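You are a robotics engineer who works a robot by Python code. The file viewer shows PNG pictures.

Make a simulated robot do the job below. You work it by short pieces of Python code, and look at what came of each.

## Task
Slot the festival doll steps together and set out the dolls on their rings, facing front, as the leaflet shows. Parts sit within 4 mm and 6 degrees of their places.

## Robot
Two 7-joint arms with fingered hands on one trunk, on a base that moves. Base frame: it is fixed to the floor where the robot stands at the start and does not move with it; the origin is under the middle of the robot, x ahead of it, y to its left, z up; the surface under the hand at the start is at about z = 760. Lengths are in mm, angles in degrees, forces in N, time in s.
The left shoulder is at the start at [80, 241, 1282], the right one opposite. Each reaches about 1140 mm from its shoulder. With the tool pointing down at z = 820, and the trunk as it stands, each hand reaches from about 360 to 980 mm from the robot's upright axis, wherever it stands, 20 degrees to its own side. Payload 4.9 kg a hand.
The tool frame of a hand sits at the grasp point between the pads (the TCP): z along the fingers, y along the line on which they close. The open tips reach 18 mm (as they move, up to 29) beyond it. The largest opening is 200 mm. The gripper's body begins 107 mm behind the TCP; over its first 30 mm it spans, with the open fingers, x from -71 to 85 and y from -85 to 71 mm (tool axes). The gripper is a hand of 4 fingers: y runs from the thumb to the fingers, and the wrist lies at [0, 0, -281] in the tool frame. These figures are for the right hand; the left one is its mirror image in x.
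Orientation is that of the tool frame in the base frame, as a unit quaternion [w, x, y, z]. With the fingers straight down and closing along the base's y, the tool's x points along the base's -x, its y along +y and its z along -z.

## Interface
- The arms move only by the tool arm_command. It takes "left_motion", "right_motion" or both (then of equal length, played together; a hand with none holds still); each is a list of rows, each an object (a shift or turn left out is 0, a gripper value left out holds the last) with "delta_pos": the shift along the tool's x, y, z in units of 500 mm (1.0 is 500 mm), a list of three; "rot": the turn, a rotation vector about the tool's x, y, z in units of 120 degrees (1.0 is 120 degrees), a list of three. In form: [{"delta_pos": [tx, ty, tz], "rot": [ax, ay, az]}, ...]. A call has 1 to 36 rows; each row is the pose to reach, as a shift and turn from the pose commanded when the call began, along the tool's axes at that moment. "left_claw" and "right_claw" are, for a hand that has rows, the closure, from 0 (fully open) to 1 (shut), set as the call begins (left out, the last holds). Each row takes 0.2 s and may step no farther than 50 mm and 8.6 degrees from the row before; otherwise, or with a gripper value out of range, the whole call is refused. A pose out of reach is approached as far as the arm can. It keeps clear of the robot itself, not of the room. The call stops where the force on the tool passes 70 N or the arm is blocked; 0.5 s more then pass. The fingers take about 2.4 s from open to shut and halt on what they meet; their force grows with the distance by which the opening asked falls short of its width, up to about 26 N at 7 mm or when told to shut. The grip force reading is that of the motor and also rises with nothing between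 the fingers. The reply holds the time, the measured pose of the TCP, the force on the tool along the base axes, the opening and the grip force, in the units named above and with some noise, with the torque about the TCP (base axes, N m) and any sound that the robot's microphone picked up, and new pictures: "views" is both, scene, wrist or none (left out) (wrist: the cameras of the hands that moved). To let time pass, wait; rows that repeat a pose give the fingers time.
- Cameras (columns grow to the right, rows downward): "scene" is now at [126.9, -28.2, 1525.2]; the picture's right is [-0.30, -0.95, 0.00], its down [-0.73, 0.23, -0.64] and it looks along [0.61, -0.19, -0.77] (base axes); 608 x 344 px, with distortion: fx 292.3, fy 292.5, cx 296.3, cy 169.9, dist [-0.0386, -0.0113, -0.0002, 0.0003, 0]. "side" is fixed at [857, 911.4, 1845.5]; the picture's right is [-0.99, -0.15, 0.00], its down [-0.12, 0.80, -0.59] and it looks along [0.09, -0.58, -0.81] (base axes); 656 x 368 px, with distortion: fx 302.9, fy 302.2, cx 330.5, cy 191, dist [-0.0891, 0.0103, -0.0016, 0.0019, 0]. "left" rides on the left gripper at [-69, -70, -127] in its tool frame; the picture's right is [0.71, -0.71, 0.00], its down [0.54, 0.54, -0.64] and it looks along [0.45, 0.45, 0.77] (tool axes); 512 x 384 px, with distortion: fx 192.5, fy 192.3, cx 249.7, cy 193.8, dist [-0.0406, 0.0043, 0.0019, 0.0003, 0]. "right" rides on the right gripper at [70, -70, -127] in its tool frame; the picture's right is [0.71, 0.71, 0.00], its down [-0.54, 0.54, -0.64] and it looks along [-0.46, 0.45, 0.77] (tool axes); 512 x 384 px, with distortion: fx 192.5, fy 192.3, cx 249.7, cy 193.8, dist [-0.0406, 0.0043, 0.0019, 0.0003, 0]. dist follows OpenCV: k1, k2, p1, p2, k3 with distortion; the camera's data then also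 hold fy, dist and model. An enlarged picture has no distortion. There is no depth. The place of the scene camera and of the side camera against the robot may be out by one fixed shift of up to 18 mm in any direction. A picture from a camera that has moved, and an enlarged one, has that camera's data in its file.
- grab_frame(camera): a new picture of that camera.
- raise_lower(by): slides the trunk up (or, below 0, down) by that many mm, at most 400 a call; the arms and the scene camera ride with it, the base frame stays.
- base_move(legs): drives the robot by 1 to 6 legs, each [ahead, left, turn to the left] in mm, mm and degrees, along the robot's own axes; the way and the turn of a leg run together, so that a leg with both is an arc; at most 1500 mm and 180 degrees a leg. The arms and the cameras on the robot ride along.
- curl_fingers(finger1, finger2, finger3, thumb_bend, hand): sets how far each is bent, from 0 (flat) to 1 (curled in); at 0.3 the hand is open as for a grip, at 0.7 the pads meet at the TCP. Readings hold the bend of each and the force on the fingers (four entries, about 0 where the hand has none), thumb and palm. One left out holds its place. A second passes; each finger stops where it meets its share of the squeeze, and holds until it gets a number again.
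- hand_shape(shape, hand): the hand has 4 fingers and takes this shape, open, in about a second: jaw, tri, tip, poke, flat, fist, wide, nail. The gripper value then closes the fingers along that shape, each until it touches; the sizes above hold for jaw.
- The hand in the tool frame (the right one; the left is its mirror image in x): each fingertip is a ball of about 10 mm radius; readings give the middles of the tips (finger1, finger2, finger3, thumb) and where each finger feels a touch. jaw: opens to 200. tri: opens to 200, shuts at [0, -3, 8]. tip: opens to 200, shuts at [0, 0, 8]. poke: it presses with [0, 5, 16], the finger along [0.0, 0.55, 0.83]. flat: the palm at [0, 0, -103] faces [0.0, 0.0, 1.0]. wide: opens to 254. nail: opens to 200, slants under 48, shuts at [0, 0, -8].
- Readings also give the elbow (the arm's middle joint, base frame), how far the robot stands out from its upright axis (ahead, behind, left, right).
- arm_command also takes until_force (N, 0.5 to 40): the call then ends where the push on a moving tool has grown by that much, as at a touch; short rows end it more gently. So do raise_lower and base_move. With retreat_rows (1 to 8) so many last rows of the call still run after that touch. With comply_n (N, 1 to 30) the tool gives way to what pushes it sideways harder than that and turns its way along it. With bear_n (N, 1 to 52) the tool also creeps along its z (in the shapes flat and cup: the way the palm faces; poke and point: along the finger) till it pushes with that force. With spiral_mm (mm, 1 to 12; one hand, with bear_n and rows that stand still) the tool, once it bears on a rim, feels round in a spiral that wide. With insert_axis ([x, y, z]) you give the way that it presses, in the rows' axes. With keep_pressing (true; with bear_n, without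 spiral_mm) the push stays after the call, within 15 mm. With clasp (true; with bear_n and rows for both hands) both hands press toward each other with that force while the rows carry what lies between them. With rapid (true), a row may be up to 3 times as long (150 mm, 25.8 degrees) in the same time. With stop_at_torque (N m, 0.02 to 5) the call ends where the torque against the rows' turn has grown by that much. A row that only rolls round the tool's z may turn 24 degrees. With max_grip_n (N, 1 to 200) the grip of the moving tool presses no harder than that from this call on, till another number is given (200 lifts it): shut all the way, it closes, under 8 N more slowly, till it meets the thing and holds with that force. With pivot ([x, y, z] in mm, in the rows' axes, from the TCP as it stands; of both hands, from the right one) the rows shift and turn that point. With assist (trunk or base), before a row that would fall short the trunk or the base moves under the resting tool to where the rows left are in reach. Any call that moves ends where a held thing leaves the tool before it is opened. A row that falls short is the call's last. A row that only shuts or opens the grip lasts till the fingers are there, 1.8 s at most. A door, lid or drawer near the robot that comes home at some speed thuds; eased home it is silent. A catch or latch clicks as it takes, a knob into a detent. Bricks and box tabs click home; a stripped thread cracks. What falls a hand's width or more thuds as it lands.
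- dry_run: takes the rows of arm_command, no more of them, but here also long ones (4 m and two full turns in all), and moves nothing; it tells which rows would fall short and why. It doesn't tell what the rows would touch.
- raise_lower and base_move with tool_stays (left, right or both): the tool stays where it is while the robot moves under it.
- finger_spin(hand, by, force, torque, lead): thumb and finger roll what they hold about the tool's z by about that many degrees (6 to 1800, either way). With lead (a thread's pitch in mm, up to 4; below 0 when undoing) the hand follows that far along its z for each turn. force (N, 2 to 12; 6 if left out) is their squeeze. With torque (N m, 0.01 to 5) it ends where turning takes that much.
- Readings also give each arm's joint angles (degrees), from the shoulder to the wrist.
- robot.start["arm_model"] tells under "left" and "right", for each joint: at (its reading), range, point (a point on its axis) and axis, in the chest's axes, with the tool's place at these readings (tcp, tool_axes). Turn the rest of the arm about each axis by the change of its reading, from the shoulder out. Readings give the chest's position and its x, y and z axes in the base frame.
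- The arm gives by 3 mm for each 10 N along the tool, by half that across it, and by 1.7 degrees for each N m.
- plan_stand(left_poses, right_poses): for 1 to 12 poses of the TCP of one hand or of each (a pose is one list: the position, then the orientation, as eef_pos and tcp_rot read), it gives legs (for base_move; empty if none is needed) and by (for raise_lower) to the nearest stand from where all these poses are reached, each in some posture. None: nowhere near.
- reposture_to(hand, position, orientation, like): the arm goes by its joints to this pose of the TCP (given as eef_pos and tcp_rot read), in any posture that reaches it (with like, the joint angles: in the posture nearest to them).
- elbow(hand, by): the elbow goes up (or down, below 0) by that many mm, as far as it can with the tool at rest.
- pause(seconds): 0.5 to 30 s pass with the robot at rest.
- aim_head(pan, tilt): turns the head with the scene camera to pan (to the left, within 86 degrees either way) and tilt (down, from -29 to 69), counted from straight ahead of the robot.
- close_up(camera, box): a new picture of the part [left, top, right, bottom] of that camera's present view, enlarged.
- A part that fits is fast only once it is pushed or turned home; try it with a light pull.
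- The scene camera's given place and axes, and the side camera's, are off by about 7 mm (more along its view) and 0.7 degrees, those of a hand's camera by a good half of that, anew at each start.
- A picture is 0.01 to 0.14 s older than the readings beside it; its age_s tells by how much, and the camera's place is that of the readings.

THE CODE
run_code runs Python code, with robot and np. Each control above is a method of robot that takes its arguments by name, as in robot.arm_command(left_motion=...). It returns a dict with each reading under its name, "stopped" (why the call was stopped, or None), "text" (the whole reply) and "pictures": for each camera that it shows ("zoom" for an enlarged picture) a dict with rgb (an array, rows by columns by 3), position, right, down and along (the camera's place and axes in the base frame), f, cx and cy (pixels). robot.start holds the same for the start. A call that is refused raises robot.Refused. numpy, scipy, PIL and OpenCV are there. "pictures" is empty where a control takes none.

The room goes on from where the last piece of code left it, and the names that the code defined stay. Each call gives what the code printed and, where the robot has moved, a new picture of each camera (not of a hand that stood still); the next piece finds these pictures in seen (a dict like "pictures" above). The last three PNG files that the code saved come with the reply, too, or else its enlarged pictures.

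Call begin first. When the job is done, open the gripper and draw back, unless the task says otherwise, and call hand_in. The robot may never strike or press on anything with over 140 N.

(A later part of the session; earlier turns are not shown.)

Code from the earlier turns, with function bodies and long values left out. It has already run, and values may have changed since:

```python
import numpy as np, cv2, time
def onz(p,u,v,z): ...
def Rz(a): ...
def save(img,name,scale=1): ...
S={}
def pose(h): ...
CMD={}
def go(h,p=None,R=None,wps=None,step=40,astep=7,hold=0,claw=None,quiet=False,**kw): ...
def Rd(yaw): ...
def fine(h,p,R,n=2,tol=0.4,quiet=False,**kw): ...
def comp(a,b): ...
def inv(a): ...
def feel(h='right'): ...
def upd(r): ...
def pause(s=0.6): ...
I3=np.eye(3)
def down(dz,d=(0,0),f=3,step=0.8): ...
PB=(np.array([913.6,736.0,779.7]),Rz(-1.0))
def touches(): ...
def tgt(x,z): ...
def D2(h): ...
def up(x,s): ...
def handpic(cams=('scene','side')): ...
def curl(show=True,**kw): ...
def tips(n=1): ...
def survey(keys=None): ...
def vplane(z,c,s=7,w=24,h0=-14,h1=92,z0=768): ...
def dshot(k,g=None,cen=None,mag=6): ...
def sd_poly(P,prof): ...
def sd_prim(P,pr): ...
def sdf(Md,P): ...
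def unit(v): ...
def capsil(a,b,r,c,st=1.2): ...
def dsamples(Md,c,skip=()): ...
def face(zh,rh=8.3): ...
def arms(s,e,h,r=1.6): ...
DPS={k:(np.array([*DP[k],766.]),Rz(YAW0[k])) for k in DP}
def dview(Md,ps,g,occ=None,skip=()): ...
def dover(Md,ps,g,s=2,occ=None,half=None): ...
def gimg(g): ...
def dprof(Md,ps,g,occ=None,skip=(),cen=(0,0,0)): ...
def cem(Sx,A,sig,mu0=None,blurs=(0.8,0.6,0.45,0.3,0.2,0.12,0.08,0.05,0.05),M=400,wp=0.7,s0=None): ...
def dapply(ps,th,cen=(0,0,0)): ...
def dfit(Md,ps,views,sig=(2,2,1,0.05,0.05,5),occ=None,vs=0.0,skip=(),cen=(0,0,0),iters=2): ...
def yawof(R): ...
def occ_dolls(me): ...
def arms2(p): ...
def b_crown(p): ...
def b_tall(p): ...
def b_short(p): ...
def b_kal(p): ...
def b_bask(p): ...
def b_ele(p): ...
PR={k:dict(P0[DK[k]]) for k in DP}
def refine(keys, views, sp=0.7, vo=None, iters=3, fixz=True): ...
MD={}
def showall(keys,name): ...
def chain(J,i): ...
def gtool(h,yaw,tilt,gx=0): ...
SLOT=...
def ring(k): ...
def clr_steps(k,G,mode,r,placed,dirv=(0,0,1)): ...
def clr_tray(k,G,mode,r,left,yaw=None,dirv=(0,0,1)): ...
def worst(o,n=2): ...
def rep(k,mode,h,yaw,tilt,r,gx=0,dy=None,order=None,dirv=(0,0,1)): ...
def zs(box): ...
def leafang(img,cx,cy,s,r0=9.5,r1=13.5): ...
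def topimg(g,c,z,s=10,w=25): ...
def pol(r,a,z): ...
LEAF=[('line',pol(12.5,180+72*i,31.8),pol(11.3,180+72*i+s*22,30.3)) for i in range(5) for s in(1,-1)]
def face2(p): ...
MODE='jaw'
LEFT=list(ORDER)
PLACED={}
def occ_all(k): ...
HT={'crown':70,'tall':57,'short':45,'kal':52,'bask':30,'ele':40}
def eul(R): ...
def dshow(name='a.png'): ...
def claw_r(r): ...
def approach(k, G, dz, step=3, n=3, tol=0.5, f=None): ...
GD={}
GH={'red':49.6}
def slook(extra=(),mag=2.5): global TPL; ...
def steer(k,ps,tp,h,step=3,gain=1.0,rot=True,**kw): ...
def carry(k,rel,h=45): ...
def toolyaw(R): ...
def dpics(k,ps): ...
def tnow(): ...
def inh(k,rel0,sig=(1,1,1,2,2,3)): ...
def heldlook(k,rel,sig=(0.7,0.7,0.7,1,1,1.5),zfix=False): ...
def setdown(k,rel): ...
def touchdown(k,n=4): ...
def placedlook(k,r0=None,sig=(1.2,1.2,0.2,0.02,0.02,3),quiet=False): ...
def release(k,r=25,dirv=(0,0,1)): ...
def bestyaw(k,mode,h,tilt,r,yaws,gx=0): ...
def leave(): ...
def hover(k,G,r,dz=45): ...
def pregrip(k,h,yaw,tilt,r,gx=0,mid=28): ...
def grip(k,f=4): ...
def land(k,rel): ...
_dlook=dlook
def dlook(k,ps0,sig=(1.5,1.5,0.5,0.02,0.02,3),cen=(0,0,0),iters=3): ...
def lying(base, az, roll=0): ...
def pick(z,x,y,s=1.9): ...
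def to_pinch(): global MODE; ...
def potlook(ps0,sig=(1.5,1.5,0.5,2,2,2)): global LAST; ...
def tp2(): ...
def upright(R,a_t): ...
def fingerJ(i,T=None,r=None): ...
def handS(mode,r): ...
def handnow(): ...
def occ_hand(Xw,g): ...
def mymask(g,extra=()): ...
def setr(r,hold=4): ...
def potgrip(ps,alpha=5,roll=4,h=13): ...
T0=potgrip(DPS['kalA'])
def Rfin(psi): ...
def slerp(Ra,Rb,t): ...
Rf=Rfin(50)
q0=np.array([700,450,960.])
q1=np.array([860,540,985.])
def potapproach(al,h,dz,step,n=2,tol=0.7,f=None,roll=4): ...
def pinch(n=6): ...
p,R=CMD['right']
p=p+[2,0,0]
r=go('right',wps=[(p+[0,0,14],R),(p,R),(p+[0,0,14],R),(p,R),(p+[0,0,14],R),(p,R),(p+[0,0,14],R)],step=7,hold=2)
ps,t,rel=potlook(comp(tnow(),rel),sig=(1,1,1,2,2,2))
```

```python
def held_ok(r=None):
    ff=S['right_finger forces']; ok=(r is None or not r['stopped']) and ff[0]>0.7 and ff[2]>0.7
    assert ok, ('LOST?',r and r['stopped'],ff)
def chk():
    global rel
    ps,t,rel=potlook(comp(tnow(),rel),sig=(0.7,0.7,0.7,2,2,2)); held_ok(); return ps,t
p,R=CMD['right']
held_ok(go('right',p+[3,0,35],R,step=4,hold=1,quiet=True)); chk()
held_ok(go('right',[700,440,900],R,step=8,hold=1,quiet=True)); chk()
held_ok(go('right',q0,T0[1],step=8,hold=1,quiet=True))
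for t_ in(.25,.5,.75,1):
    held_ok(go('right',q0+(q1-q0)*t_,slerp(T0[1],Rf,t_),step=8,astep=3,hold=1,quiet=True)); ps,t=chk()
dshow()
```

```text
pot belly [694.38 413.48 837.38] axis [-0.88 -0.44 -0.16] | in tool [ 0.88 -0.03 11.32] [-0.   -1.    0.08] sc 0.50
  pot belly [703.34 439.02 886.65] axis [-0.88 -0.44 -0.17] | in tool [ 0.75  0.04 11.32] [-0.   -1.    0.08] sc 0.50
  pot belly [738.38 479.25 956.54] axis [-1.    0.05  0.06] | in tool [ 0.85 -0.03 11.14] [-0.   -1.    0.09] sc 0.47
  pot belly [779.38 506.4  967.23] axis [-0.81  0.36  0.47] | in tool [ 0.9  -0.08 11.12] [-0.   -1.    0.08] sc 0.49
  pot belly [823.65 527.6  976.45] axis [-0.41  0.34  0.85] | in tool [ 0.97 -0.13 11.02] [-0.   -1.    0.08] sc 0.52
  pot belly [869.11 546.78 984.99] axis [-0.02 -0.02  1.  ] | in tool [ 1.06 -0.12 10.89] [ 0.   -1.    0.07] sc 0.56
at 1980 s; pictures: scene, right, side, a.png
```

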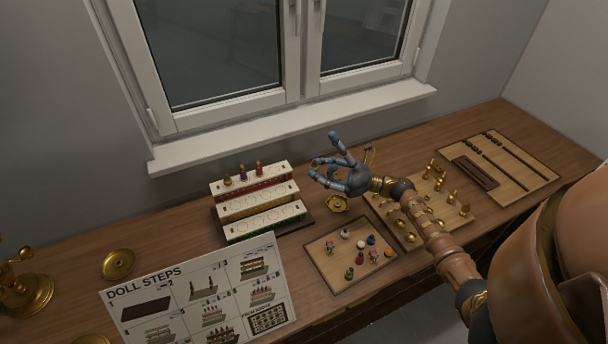

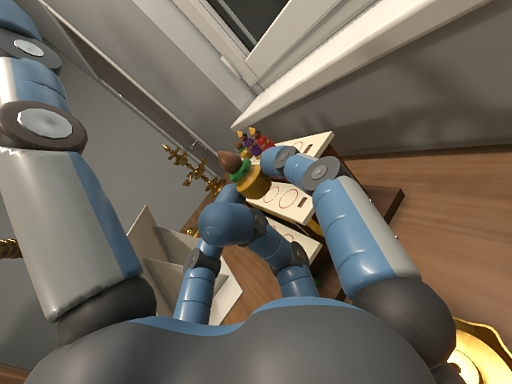

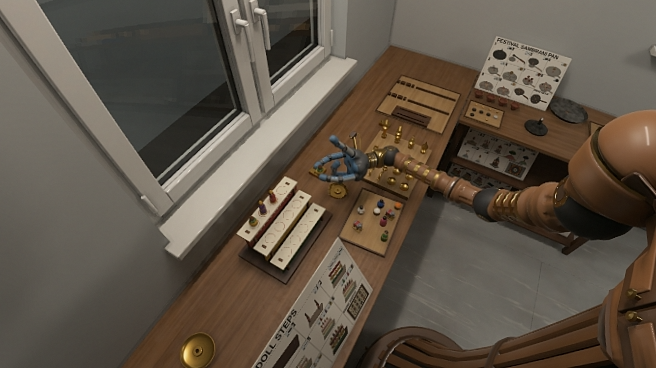

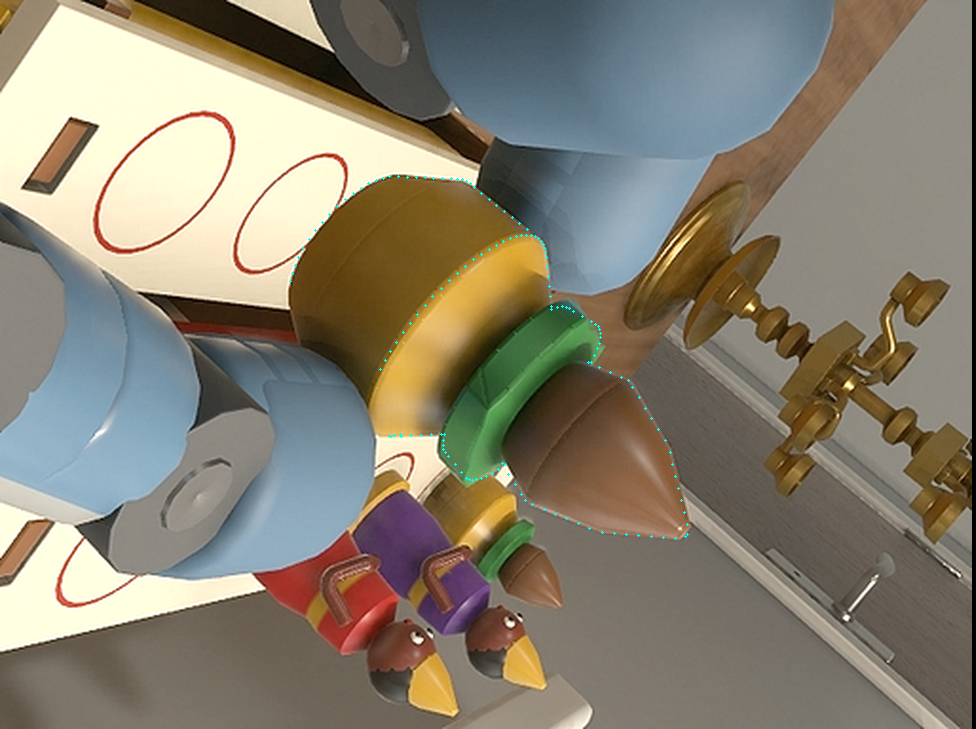

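```python
SPOT=np.array([54,-128,143.])
def spotlook():
    tp,info,V=slook([('kalA',comp(tnow(),rel))]); ps,t=chk(); d=comp(inv(tp),ps); e=d[0]-SPOT
    print('   vs spot',e,'axis',d[1][:,2],'steps',tp[0],'inl %.2f n %d'%(info['inl'],info['n'])); return e,ps,t,tp
Rf2=upright(Rf,rel[1][:,2]); pf=PB[0]+PB[1]@SPOT-Rf2@rel[0]
held_ok(go('right',wps=[(pf+[-20,-15,45],Rf2),(pf+[0,0,30],Rf2)],step=7,hold=3,quiet=True))
e,ps,t,tp=spotlook()
for h,st in((12,2.5),(4,1.2)):
    p,R=CMD['right']; held_ok(go('right',p+PB[1]@(np.array([0,0,h])-e),R,step=st,hold=2,quiet=True)); e,ps,t,tp=spotlook()
r=down(e[2]+1.0,d=-0.6*e[:2],f=2.5,step=0.5); pause(1); print(S.get('right_mean force')); feel()
e,ps,t,tp=spotlook(); dshow()
```

```text
pot belly [965.78 606.67 966.23] axis [-0.   -0.01  1.  ] | in tool [ 0.97 -0.1  10.97] [ 0.   -1.    0.06] sc 0.57
   vs spot [-0.35 -0.38 29.88] axis [-0. -0.  1.] steps [913.4  736.29 780.85] inl 0.67 n 428
  pot belly [966.31 607.12 947.23] axis [-0.01 -0.01  1.  ] | in tool [ 1.03 -0.13 10.88] [ 0.01 -1.    0.05] sc 0.54
   vs spot [-0.26  0.41 12.16] axis [-0.01 -0.01  1.  ] steps [914.61 735.99 779.34] inl 0.69 n 417
  pot belly [966.32 606.84 939.28] axis [-0.   -0.01  1.  ] | in tool [ 1.09 -0.18 10.75] [ 0.01 -1.    0.06] sc 0.55
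   vs spot [-0.49  0.07  3.88] axis [-0. -0.  1.] steps [914.91 736.14 779.79] inl 0.70 n 418
r p=[960.02 598.44 933.3 ] zyx=[-176.7   -39.73   94.88] F=[-0.79  0.14  1.8 ] M=[-0.    0.03 -0.02] w=141.6 g=2.6
[0.13, -0.05, 1.28]
r p=[958.14 597.75 932.7 ] zyx=[-176.7   -39.73   94.88] F=[-0.56 -0.21  1.9 ] M=[ 0.02 -0.03 -0.01] w=141.5 g=2.1 tips [[22.7, -0.8, 11.7], [-0.1, -26.1, -56.4], [-21.9, -0.3, 12.2], [0.3, -152.1, -19.9]] ff [1.9, 0.1, 2.2, 0.1, 0.1, 0.1] touch [[14.7, -0.9, 12.6], None, [-13.8, -0.9, 12.1], None]
  pot belly [966.07 607.33 935.17] axis [-0.   -0.01  1.  ] | in tool [ 0.81 -2.07 11.49] [ 0.01 -1.    0.05] sc 0.51
   vs spot [ 0.59  0.46 -0.05] axis [-0.   -0.01  1.  ] steps [913.36 736.18 779.53] inl 0.68 n 463
at 1995 s; pictures: scene, right, side, a.png
```

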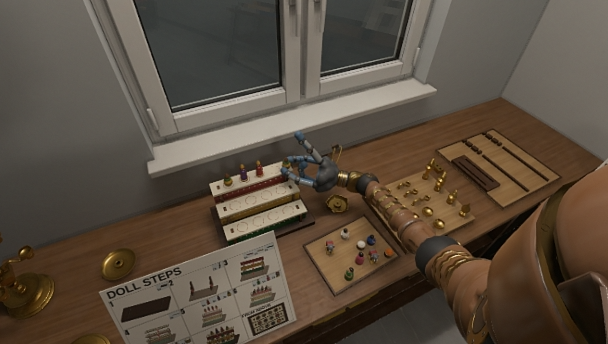

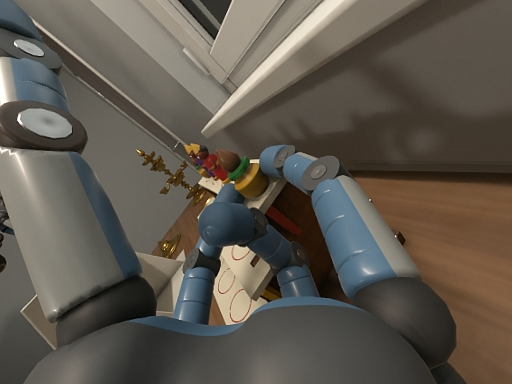

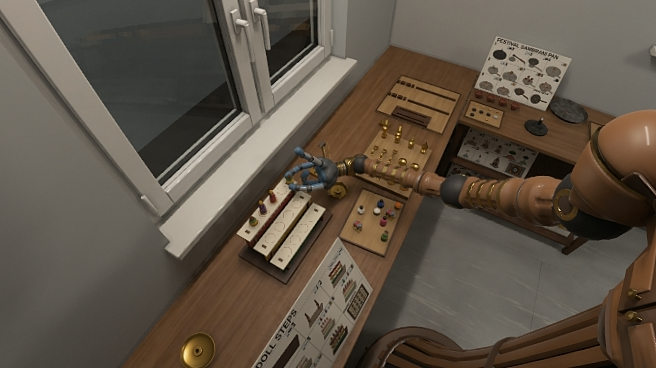

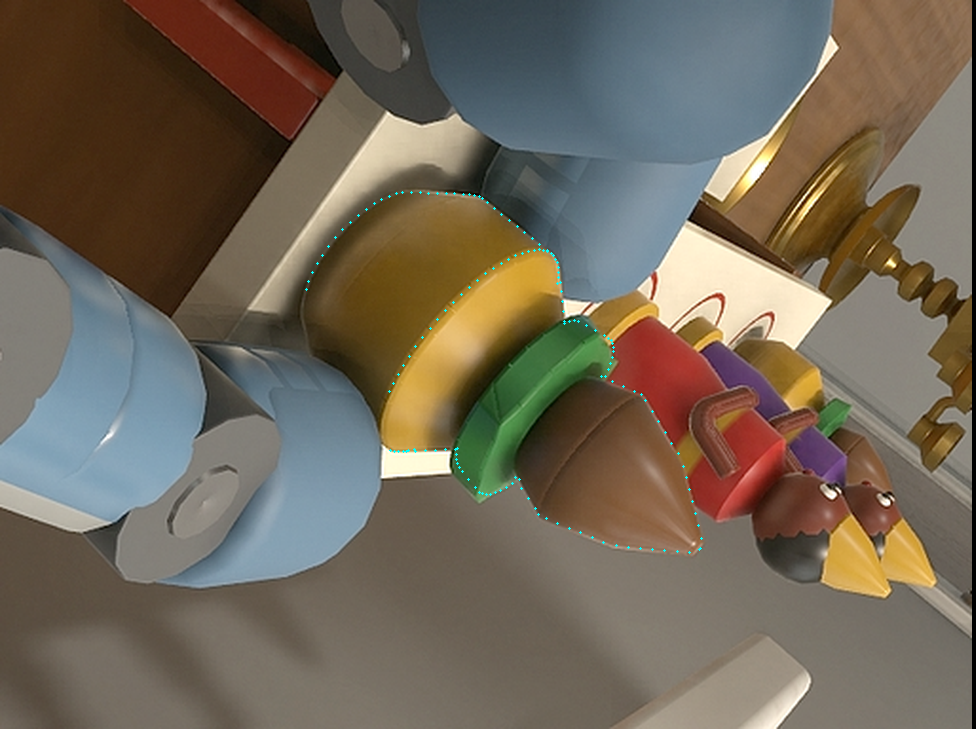

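```python
p,R=CMD['right']; go('right',p+[0,0,1.0],R,step=0.5,hold=2); print(S.get('right_mean force'))
setr(31); pause(1); feel()
ps,t,rel=potlook(LAST[1],sig=(1.2,1.2,0.5,1,1,1))
assert S['right_fingertips'][0][0]>28 and S['right_fingertips'][2][0]<-28
p,R=CMD['right']; b=-R[:,2]*[1,1,0]
go('right',wps=[(p+[0,0,2],R),(p+b*30+[0,0,3],R)],step=2,hold=1); feel()
ps,t,rel=potlook(ps,sig=(1.2,1.2,0.5,1,1,1)); dshow()
DPS['kalA']=ps; print(comp(inv(PB),ps)[0])
```

```text
r p=[958.24 598.64 933.2 ] zyx=[-176.83  -39.81   94.65] F=[ 0.61 -0.2   1.  ] M=[-0.03  0.02  0.01] w=141.8 g=2.2
[0.09, -0.13, 0.91]
r p=[958.15 598.61 933.1 ] zyx=[-176.83  -39.81   94.65] F=[-0.39 -0.68  0.4 ] M=[ 0.04 -0.03  0.01] w=143.0 g=0.1 tips [[31.2, -0.2, 8.2], [-0.1, -26.1, -56.4], [-31.8, -0.4, 9.1], [0.3, -152.1, -19.9]] ff [0.0, 0.0, 0.1, 0.0, 0.1, 0.1] touch None
  pot belly [965.98 607.74 935.59] axis [-0.01 -0.02  1.  ] | in tool [ 0.87 -1.74 11.62] [ 0.01 -1.    0.05] sc 0.54
r p=[939.46 576.27 937.2 ] zyx=[-176.83  -39.81   94.65] F=[ 0.31  0.32 -0.3 ] M=[0.01 0.01 0.  ] w=143.0 g=0.1
r p=[939.46 576.27 937.2 ] zyx=[-176.83  -39.81   94.65] F=[ 0.31  0.32 -0.3 ] M=[0.01 0.01 0.  ] w=143.0 g=0.1 tips [[31.2, -0.2, 8.2], [-0.1, -26.1, -56.4], [-31.8, -0.4, 9.1], [0.3, -152.1, -19.9]] ff [0.0, 0.1, 0.1, 0.1, 0.0, 0.1] touch None
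  pot belly [965.96 608.09 935.8 ] axis [-0.01 -0.02  1.  ] | in tool [ 0.45  3.79 41.01] [ 0.01 -1.    0.04] sc 0.54
[  54.72 -126.7   143.1 ]
at 2004 s; pictures: scene, right, side, a.png
```

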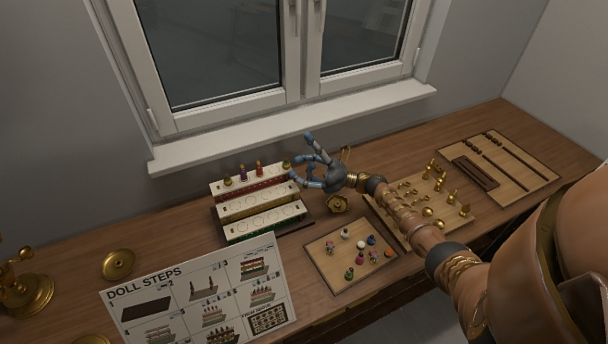

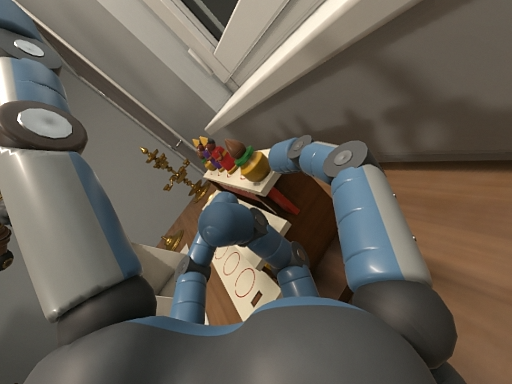

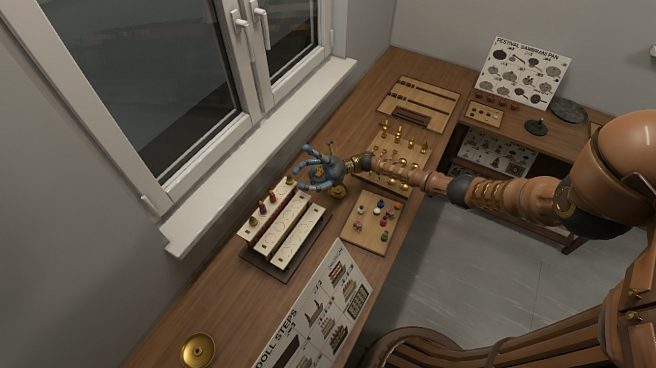

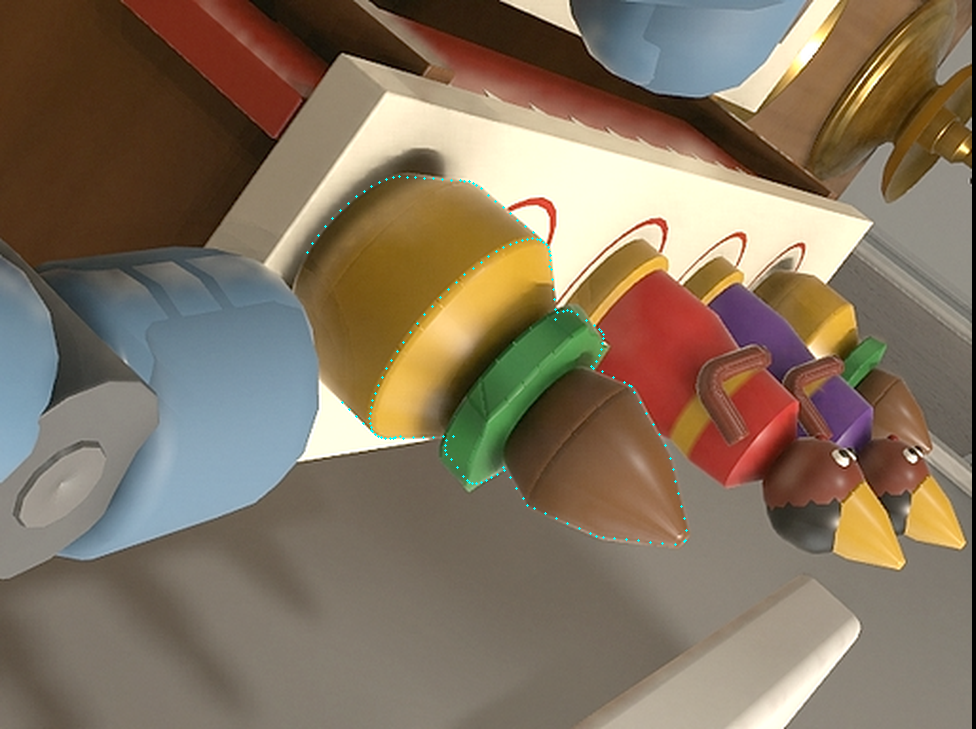

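```python
p,R=CMD['right']
go('right',wps=[(p+b*50+[0,0,10],R),(q1,Rf)],step=8,quiet=True)
for t_ in(.75,.5,.25,0): go('right',q0+(q1-q0)*t_+[0,0,40*(1-t_)],slerp(T0[1],Rf,t_),step=15,astep=5,quiet=True)
def to_jaw():
    global MODE
    curl(show=False,finger1=0.5,finger3=0.5); pause(3)
    upd(robot.hand_shape(shape='jaw',hand='right')); pause(3); MODE='jaw'; feel()
to_jaw()
DPS['kalA']=(np.r_[DPS['kalA'][0][:2],PB[0][2]+143],I3)
go('right',wps=[([820,520,1060],Rd(-45)),([DPS['kalA'][0][0],DPS['kalA'][0][1],1060],Rd(-45))],step=15,claw=claw_r(34),hold=1,max_grip_n=4)
go('right',DPS['kalA'][0]+[0,0,95],Rd(-45),step=8,hold=3)
ps,tool,sc=dlook('kalA',DPS['kalA']); print(ps[0],sc); dshow()
```

```text
r p=[700.47 449.59 999.7 ] zyx=[-64.56  -6.23  -1.44] F=[ 0.58  0.74 -0.3 ] M=[ 0.02 -0.   -0.02] w=199.5 g=0.1 tips [[109.3, -0.1, 9.3], [0.1, 109.0, 8.6], [-108.8, 0.5, 7.4], [0.1, -109.0, 8.4]] ff [0.0, 0.0, 0.0, 0.1, 0.0, 0.1] touch None
r p=[ 964.7   610.14 1059.1 ] zyx=[-44.93   0.16  -0.2 ] F=[-0.29  0.21  0.1 ] M=[ 0.03 -0.01  0.01] w=48.5 g=0.0
r p=[ 967.59  609.81 1017.  ] zyx=[-44.93   0.16  -0.2 ] F=[ 0.87  0.53 -0.1 ] M=[0.01 0.04 0.02] w=48.5 g=0.0
[965.4  607.14 922.45] 0.5707425094907684
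at 2033 s; pictures: scene, right, side, a.png
```

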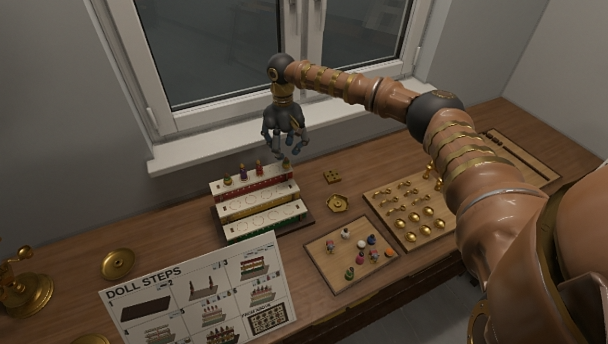

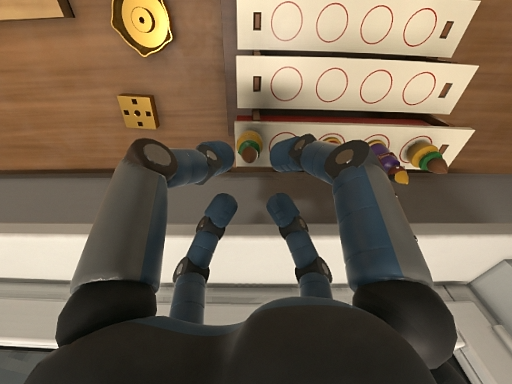

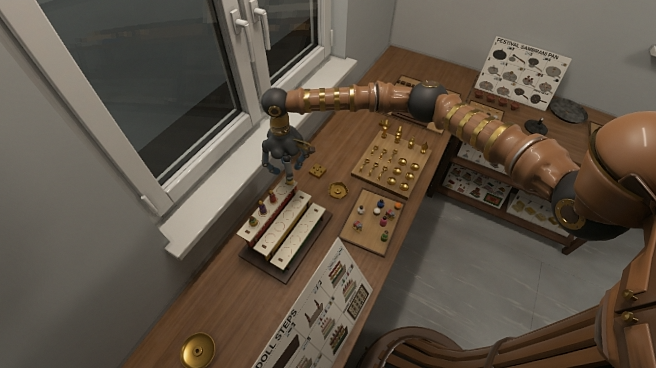

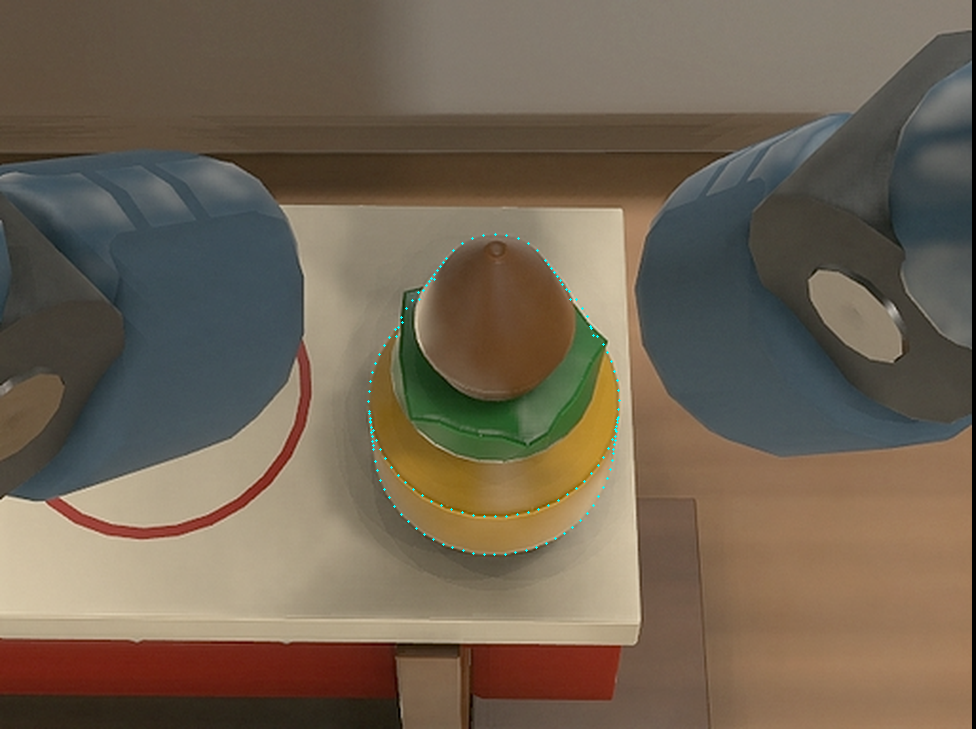

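```python
import inspect
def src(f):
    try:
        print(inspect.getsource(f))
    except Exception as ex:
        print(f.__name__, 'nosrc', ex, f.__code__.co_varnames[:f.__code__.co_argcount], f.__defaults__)
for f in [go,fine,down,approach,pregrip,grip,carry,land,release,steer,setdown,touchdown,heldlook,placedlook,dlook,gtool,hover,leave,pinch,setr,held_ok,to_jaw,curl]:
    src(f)
print(DPS['kalA'], MODE, pose())
```

```text
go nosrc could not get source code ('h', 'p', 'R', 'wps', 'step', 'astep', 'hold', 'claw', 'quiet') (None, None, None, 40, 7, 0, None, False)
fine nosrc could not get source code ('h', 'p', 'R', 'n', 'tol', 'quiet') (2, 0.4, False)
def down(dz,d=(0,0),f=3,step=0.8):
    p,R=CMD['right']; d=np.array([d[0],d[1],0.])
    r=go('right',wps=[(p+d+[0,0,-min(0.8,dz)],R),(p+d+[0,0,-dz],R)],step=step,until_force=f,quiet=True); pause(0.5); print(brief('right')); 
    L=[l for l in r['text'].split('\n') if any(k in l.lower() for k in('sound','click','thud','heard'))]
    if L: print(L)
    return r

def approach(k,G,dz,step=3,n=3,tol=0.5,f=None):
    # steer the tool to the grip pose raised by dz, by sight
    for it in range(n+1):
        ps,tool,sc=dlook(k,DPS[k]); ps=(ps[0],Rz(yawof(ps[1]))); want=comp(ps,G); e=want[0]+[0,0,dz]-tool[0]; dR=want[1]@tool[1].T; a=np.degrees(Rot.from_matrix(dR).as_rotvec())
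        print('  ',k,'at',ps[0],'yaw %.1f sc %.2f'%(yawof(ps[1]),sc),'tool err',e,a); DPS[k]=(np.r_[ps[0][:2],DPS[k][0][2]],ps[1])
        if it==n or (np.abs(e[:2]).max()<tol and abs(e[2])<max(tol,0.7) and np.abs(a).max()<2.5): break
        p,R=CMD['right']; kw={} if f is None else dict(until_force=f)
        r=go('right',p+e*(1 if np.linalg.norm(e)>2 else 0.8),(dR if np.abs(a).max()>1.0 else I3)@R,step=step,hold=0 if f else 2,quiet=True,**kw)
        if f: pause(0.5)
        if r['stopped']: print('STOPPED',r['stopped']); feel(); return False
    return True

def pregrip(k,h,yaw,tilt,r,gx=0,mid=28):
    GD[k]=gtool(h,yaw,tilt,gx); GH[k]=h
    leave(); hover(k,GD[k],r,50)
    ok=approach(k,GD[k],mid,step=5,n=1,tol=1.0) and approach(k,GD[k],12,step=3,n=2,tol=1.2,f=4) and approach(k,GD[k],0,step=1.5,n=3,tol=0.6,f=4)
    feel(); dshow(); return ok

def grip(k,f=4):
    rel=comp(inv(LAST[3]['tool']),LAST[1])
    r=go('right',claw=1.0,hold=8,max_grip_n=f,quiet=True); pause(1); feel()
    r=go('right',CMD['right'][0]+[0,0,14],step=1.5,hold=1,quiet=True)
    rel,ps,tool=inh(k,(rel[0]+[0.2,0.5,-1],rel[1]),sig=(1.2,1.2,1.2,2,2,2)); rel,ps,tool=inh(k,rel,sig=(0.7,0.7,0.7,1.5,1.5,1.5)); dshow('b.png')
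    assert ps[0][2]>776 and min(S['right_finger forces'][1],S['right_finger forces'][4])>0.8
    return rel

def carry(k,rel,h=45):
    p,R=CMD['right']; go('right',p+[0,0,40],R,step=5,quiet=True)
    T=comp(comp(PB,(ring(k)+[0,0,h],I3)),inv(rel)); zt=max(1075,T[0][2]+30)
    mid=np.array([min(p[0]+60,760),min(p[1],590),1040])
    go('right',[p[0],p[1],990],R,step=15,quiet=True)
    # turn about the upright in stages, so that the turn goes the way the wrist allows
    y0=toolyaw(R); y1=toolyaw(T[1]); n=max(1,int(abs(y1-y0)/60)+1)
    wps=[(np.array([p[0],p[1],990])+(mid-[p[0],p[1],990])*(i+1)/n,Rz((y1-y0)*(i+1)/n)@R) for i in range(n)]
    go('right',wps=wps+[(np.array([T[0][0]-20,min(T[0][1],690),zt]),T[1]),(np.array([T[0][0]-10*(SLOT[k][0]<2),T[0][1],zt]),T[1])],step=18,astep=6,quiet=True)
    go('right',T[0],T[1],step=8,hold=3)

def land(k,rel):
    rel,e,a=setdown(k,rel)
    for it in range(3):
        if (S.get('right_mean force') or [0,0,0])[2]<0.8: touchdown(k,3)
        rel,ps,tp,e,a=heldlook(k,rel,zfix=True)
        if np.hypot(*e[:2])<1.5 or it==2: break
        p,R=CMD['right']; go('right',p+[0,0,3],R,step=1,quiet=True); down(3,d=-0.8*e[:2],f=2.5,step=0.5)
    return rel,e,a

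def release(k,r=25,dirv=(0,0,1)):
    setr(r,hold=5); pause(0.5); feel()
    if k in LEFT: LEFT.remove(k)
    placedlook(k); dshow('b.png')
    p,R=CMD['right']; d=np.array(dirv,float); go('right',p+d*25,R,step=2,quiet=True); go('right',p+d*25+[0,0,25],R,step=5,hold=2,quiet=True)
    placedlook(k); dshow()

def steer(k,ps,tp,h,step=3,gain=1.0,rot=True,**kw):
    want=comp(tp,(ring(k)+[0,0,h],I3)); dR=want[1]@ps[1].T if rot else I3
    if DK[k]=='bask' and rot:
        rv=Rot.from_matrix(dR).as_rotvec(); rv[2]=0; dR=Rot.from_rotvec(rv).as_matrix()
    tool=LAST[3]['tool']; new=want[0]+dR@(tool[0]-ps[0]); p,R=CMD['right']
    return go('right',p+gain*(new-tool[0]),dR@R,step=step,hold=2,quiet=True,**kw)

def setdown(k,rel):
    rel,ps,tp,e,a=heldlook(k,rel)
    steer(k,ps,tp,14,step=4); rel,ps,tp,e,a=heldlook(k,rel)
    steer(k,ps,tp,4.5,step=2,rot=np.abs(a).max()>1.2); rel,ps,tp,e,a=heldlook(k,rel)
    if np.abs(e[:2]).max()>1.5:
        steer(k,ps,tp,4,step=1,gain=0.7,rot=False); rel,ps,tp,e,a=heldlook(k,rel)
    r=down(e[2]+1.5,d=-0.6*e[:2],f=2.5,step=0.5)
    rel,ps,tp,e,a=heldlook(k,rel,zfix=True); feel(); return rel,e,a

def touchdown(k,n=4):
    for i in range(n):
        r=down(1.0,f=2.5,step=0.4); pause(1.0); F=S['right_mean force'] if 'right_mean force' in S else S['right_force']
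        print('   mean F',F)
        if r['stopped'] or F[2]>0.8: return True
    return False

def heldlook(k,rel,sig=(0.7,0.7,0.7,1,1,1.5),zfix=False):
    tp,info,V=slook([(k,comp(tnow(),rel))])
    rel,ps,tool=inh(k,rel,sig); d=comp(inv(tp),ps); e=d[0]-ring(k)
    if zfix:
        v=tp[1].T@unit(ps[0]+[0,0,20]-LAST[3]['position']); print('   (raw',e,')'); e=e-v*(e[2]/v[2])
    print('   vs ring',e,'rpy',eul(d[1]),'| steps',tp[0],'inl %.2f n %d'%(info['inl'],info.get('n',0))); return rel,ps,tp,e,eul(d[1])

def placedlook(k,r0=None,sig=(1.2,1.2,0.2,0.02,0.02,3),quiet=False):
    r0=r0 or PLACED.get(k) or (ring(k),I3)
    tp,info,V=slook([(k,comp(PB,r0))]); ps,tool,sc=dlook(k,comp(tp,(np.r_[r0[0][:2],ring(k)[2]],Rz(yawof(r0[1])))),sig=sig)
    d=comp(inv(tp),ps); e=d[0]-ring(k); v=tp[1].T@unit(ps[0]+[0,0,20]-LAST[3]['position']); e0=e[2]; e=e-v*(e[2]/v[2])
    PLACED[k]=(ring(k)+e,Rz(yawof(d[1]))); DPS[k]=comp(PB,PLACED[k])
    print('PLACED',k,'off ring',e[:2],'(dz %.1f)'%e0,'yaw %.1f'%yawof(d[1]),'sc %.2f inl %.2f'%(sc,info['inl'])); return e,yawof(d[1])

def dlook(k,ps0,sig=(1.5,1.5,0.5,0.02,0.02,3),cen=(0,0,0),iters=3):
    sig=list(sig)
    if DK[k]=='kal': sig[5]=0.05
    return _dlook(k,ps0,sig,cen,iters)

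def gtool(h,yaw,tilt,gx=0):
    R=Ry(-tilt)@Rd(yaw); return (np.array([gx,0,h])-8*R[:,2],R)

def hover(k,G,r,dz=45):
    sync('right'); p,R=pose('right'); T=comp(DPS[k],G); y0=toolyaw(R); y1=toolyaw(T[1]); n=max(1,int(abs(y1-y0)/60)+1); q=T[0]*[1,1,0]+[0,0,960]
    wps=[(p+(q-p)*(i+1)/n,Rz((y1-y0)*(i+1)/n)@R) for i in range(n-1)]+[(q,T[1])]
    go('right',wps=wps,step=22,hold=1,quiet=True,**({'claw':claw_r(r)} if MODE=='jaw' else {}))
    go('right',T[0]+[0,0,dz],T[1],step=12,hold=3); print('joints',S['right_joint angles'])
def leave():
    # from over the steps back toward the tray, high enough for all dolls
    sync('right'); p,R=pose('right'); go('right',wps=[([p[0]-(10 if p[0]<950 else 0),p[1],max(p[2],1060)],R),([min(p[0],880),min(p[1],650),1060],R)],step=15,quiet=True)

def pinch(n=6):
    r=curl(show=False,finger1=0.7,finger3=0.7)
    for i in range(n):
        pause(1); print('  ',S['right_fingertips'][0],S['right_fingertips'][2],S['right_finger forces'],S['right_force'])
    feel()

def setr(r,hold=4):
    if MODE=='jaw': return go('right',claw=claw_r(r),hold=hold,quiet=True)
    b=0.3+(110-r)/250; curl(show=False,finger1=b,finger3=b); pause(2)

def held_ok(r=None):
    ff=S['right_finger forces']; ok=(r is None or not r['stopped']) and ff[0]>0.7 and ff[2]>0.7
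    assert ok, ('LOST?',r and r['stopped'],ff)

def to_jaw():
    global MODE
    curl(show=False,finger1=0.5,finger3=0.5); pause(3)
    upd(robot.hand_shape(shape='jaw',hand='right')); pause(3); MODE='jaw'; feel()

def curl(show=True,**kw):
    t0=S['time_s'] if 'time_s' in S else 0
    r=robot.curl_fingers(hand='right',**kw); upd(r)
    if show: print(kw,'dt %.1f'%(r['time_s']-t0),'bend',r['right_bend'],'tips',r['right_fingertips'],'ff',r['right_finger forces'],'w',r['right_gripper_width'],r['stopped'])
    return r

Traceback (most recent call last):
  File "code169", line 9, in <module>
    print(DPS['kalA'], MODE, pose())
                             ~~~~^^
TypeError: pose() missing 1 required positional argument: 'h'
at 2033 s; pictures: none, as the robot has not moved
```

```python
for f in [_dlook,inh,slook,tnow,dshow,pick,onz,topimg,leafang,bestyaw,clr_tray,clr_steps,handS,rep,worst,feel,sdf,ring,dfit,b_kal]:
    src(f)
print(DPS['kalA'], MODE, pose('right')); print(PR['kalA'],HT,SLOT,LEFT)
```

```text
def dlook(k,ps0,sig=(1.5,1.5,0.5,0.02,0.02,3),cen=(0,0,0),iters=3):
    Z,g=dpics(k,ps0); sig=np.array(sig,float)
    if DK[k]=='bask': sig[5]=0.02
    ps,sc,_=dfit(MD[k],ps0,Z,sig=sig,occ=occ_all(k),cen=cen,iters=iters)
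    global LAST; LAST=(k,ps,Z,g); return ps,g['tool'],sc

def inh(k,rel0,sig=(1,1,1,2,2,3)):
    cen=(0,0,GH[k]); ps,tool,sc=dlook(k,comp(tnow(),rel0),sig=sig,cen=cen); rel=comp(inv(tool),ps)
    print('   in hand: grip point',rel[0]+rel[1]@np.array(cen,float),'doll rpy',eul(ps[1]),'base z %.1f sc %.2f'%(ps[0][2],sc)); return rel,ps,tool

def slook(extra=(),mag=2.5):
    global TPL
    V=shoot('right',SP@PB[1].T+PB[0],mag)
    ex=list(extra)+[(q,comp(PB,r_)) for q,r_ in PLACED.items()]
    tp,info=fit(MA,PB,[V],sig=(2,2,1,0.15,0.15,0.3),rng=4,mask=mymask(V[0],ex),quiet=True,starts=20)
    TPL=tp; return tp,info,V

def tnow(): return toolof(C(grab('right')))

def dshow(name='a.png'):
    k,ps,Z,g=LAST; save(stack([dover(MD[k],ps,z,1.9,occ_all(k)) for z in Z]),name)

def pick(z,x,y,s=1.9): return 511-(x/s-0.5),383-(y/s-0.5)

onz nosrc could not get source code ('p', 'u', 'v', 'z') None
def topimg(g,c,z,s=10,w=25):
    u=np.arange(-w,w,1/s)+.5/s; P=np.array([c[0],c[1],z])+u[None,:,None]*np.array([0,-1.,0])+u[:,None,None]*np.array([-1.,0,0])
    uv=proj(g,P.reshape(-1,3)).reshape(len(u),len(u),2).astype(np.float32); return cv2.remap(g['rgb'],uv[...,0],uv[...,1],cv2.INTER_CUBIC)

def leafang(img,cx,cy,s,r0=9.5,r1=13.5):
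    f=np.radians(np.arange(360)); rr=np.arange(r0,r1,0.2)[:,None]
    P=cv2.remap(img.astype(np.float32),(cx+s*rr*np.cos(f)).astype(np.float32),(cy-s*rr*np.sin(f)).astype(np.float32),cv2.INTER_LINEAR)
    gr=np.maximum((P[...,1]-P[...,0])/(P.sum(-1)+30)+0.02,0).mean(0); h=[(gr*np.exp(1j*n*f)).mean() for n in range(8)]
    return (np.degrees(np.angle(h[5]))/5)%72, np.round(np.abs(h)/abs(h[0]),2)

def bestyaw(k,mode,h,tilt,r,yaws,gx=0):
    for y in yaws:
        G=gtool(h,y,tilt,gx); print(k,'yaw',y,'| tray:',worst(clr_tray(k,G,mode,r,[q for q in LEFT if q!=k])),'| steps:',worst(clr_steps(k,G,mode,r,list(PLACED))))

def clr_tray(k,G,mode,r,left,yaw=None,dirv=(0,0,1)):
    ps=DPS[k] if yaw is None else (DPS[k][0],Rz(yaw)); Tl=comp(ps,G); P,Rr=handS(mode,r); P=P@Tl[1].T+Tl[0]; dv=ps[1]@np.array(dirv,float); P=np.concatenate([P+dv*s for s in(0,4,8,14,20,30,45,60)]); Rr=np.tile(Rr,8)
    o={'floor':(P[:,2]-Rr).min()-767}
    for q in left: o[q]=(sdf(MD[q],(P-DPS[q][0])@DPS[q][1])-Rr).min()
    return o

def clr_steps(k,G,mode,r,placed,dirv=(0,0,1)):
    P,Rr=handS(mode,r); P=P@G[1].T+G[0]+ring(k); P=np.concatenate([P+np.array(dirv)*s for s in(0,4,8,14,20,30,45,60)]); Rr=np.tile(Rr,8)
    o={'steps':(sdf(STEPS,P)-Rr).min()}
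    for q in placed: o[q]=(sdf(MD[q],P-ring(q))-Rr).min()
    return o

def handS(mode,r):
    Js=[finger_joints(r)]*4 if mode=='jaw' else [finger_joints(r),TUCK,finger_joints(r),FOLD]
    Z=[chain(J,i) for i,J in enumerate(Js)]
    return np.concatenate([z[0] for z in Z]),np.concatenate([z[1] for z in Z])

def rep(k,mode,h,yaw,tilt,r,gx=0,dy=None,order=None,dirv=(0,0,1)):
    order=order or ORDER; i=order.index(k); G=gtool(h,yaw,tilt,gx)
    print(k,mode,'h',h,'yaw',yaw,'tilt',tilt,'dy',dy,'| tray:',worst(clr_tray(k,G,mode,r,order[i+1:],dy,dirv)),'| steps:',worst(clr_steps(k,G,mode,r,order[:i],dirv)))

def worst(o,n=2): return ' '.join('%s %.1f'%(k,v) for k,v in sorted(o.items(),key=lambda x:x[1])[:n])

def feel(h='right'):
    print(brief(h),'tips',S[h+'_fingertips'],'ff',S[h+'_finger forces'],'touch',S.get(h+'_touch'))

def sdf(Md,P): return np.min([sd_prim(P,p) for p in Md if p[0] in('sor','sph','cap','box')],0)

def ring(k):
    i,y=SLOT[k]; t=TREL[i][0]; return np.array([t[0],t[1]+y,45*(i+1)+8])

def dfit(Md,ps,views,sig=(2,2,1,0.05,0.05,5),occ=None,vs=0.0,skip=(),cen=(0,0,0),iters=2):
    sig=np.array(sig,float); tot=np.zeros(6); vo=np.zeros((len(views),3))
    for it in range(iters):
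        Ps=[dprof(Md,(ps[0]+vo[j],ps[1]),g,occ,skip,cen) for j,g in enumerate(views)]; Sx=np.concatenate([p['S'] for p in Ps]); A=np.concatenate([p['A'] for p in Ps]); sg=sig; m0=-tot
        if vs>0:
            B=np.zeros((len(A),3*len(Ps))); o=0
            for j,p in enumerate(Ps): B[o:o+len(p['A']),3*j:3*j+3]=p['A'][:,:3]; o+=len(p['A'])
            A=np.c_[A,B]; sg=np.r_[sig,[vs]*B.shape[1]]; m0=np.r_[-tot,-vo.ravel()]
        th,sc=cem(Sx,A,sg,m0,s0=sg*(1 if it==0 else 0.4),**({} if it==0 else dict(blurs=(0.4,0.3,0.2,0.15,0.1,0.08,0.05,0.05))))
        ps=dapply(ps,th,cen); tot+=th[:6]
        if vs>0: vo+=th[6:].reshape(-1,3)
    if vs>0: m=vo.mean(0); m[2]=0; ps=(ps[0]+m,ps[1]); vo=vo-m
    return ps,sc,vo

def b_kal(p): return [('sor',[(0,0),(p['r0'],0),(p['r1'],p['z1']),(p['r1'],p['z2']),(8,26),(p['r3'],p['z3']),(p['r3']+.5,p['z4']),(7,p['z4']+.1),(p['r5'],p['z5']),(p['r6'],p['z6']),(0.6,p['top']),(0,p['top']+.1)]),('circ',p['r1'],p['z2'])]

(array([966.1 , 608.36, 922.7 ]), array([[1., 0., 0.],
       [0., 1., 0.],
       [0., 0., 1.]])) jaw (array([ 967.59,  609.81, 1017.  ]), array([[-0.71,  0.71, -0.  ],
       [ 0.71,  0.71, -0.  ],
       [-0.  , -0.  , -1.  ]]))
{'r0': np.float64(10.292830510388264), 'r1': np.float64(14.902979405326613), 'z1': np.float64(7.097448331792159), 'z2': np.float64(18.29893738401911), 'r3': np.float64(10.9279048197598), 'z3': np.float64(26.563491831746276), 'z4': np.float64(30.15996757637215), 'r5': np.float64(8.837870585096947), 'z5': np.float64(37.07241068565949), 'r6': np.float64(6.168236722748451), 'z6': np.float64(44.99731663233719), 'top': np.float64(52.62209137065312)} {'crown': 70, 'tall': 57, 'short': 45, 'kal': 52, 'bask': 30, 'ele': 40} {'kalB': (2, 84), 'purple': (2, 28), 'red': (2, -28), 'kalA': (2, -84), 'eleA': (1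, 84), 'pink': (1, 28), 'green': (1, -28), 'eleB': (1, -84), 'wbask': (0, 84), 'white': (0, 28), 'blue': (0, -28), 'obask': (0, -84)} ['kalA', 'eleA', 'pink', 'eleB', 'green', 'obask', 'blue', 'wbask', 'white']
at 2033 s; pictures: none, as the robot has not moved
```

```python
k='kalA'
z=LAST[2][0]
tip=onz(z,*pick(z,528,445),DPS[k][0][2]+31.3); d=tip-DPS[k][0]; print(tip,d,np.degrees(np.arctan2(-d[1],-d[0])))
ps,tool,sc=dlook(k,DPS[k]); print(ps[0],sc,tool[0])
dshow('a.png')
g=LAST[2][0]
im=topimg(g,ps[0],ps[0][2]+31.3,s=14,w=28); save(im,'b.png')
print(LEAF, len(MD['kalA']), len(MD['kalB']))
```

```text
[953.16 603.74 954.  ] [-12.94  -4.62  31.3 ] 19.66967649507238
[965.4  607.15 922.44] 0.5779454572778561 [ 967.5   609.67 1016.64]
[('line', (np.float64(-12.5), np.float64(1.5308084989341915e-15), 31.8), (np.float64(-10.4771775566047), np.float64(-4.233054505599806), 30.3)), ('line', (np.float64(-12.5), np.float64(1.5308084989341915e-15), 31.8), (np.float64(-10.477177556604698), np.float64(4.233054505599808), 30.3)), ('line', (np.float64(-3.8627124296868445), np.float64(-11.888206453689419), 31.8), (np.float64(0.788248153308615), np.float64(-11.272473767936015), 30.3)), ('line', (np.float64(-3.8627124296868445), np.float64(-11.888206453689419), 31.8), (np.float64(-7.263499989457896), np.float64(-8.656302207244451), 30.3)), ('line', (np.float64(10.112712429686841), np.float64(-7.347315653655917), 31.8), (np.float64(10.964341706918761), np.float64(-2.733717420276247), 30.3)), ('line', (np.float64(10.112712429686841), np.float64(-7.347315653655917), 31.8), (np.float64(5.988087685835214), np.float64(-9.582943486567617), 30.3)), ('line', (np.float64(10.112712429686844), np.float64(7.347315653655912), 31.8), (np.float64(5.988087685835218), np.float64(9.582943486567613), 30.3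)), ('line', (np.float64(10.112712429686844), np.float64(7.347315653655912), 31.8), (np.float64(10.964341706918763), np.float64(2.7337174202762413), 30.3)), ('line', (np.float64(-3.862712429686839), np.float64(11.88820645368942), 31.8), (np.float64(-7.2634999894579), np.float64(8.656302207244448), 30.3)), ('line', (np.float64(-3.862712429686839), np.float64(11.88820645368942), 31.8), (np.float64(0.7882481533086205), np.float64(11.272473767936015), 30.3))] 2 12
at 2033 s; pictures: a.png, b.png
```

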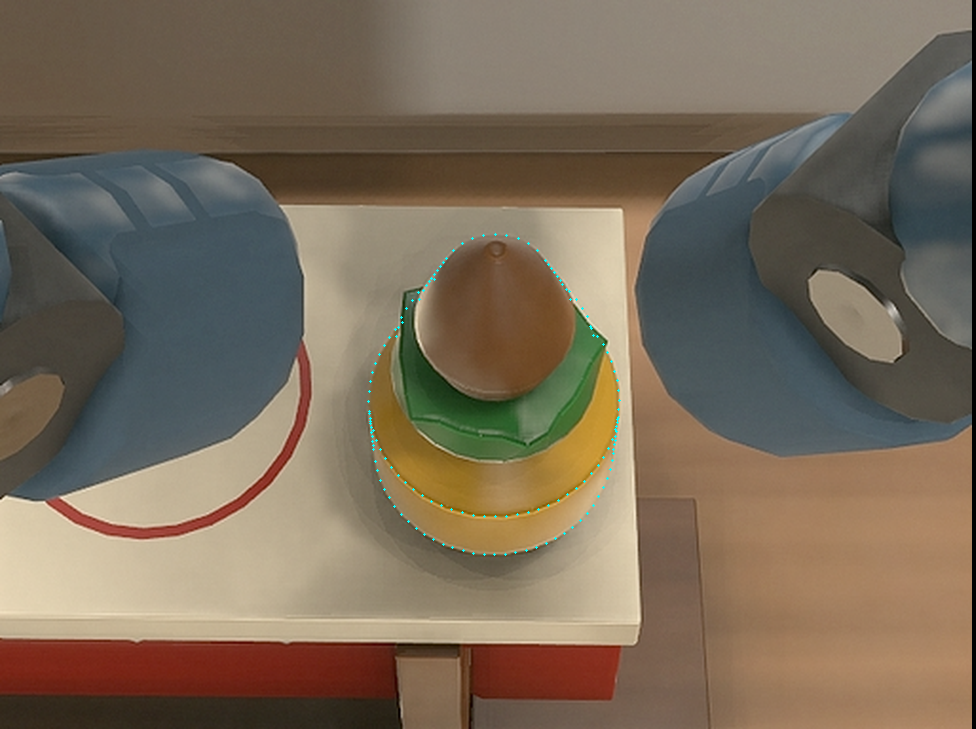

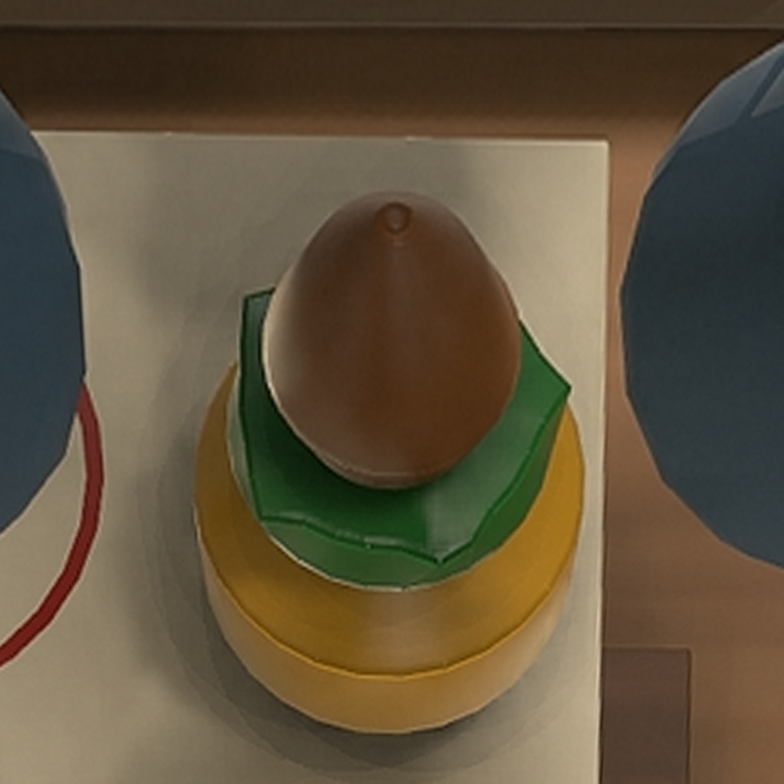

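```python
k='kalA'
MD[k]=b_kal(PR[k])+LEAF
ps,tool,sc=_dlook(k,(ps[0],Rz(18)),(0.7,0.7,0.3,0.02,0.02,3),(0,0,0),3); print(ps[0],yawof(ps[1]),sc); dshow('b.png')
DPS[k]=(np.r_[ps[0][:2],922.7],Rz(yawof(ps[1])))
GD[k]=gtool(14.5,-45,0); GH[k]=14.5
print(worst(clr_steps(k,GD[k],'jaw',31,list(PLACED)),3))
setr(31)
ok=approach(k,GD[k],50,step=5,n=1,tol=1.0) and approach(k,GD[k],25,step=3,n=2,tol=1.0,f=4)
feel(); dshow()
```

```text
[965.4  607.15 922.44] 19.227931126178404 0.5523046554092471
steps 3.0 red 15.3 purple 58.2
   kalA at [965.25 607.18 922.54] yaw 19.2 sc 0.56 tool err [ -2.12  -2.56 -21.6 ] [ 0.08 -0.14 19.23]
   kalA at [965.99 606.99 922.64] yaw 19.2 sc 0.51 tool err [ 1.78  1.12 -1.04] [ 0.09  0.08 -0.02]
   kalA at [966.04 607.01 922.56] yaw 19.2 sc 0.50 tool err [  1.84   1.14 -26.13] [ 0.09  0.08 -0.02]
   kalA at [964.78 607.21 921.27] yaw 19.2 sc 0.45 tool err [-0.38  0.09 -0.33] [0.06 0.09 0.04]
r p=[966.29 607.53 970.  ] zyx=[-25.8    0.01  -0.23] F=[-0.1  -0.89  0.3 ] M=[ 0.04 -0.03  0.  ] w=41.8 g=0.1 tips [[30.3, -0.2, 8.4], [0.2, 30.1, 7.9], [-31.0, -0.1, 8.4], [0.1, -31.0, 8.0]] ff [0.0, 0.0, 0.0, 0.0, 0.0, 0.0] touch None
at 2040 s; pictures: scene, right, side, b.png, a.png
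```

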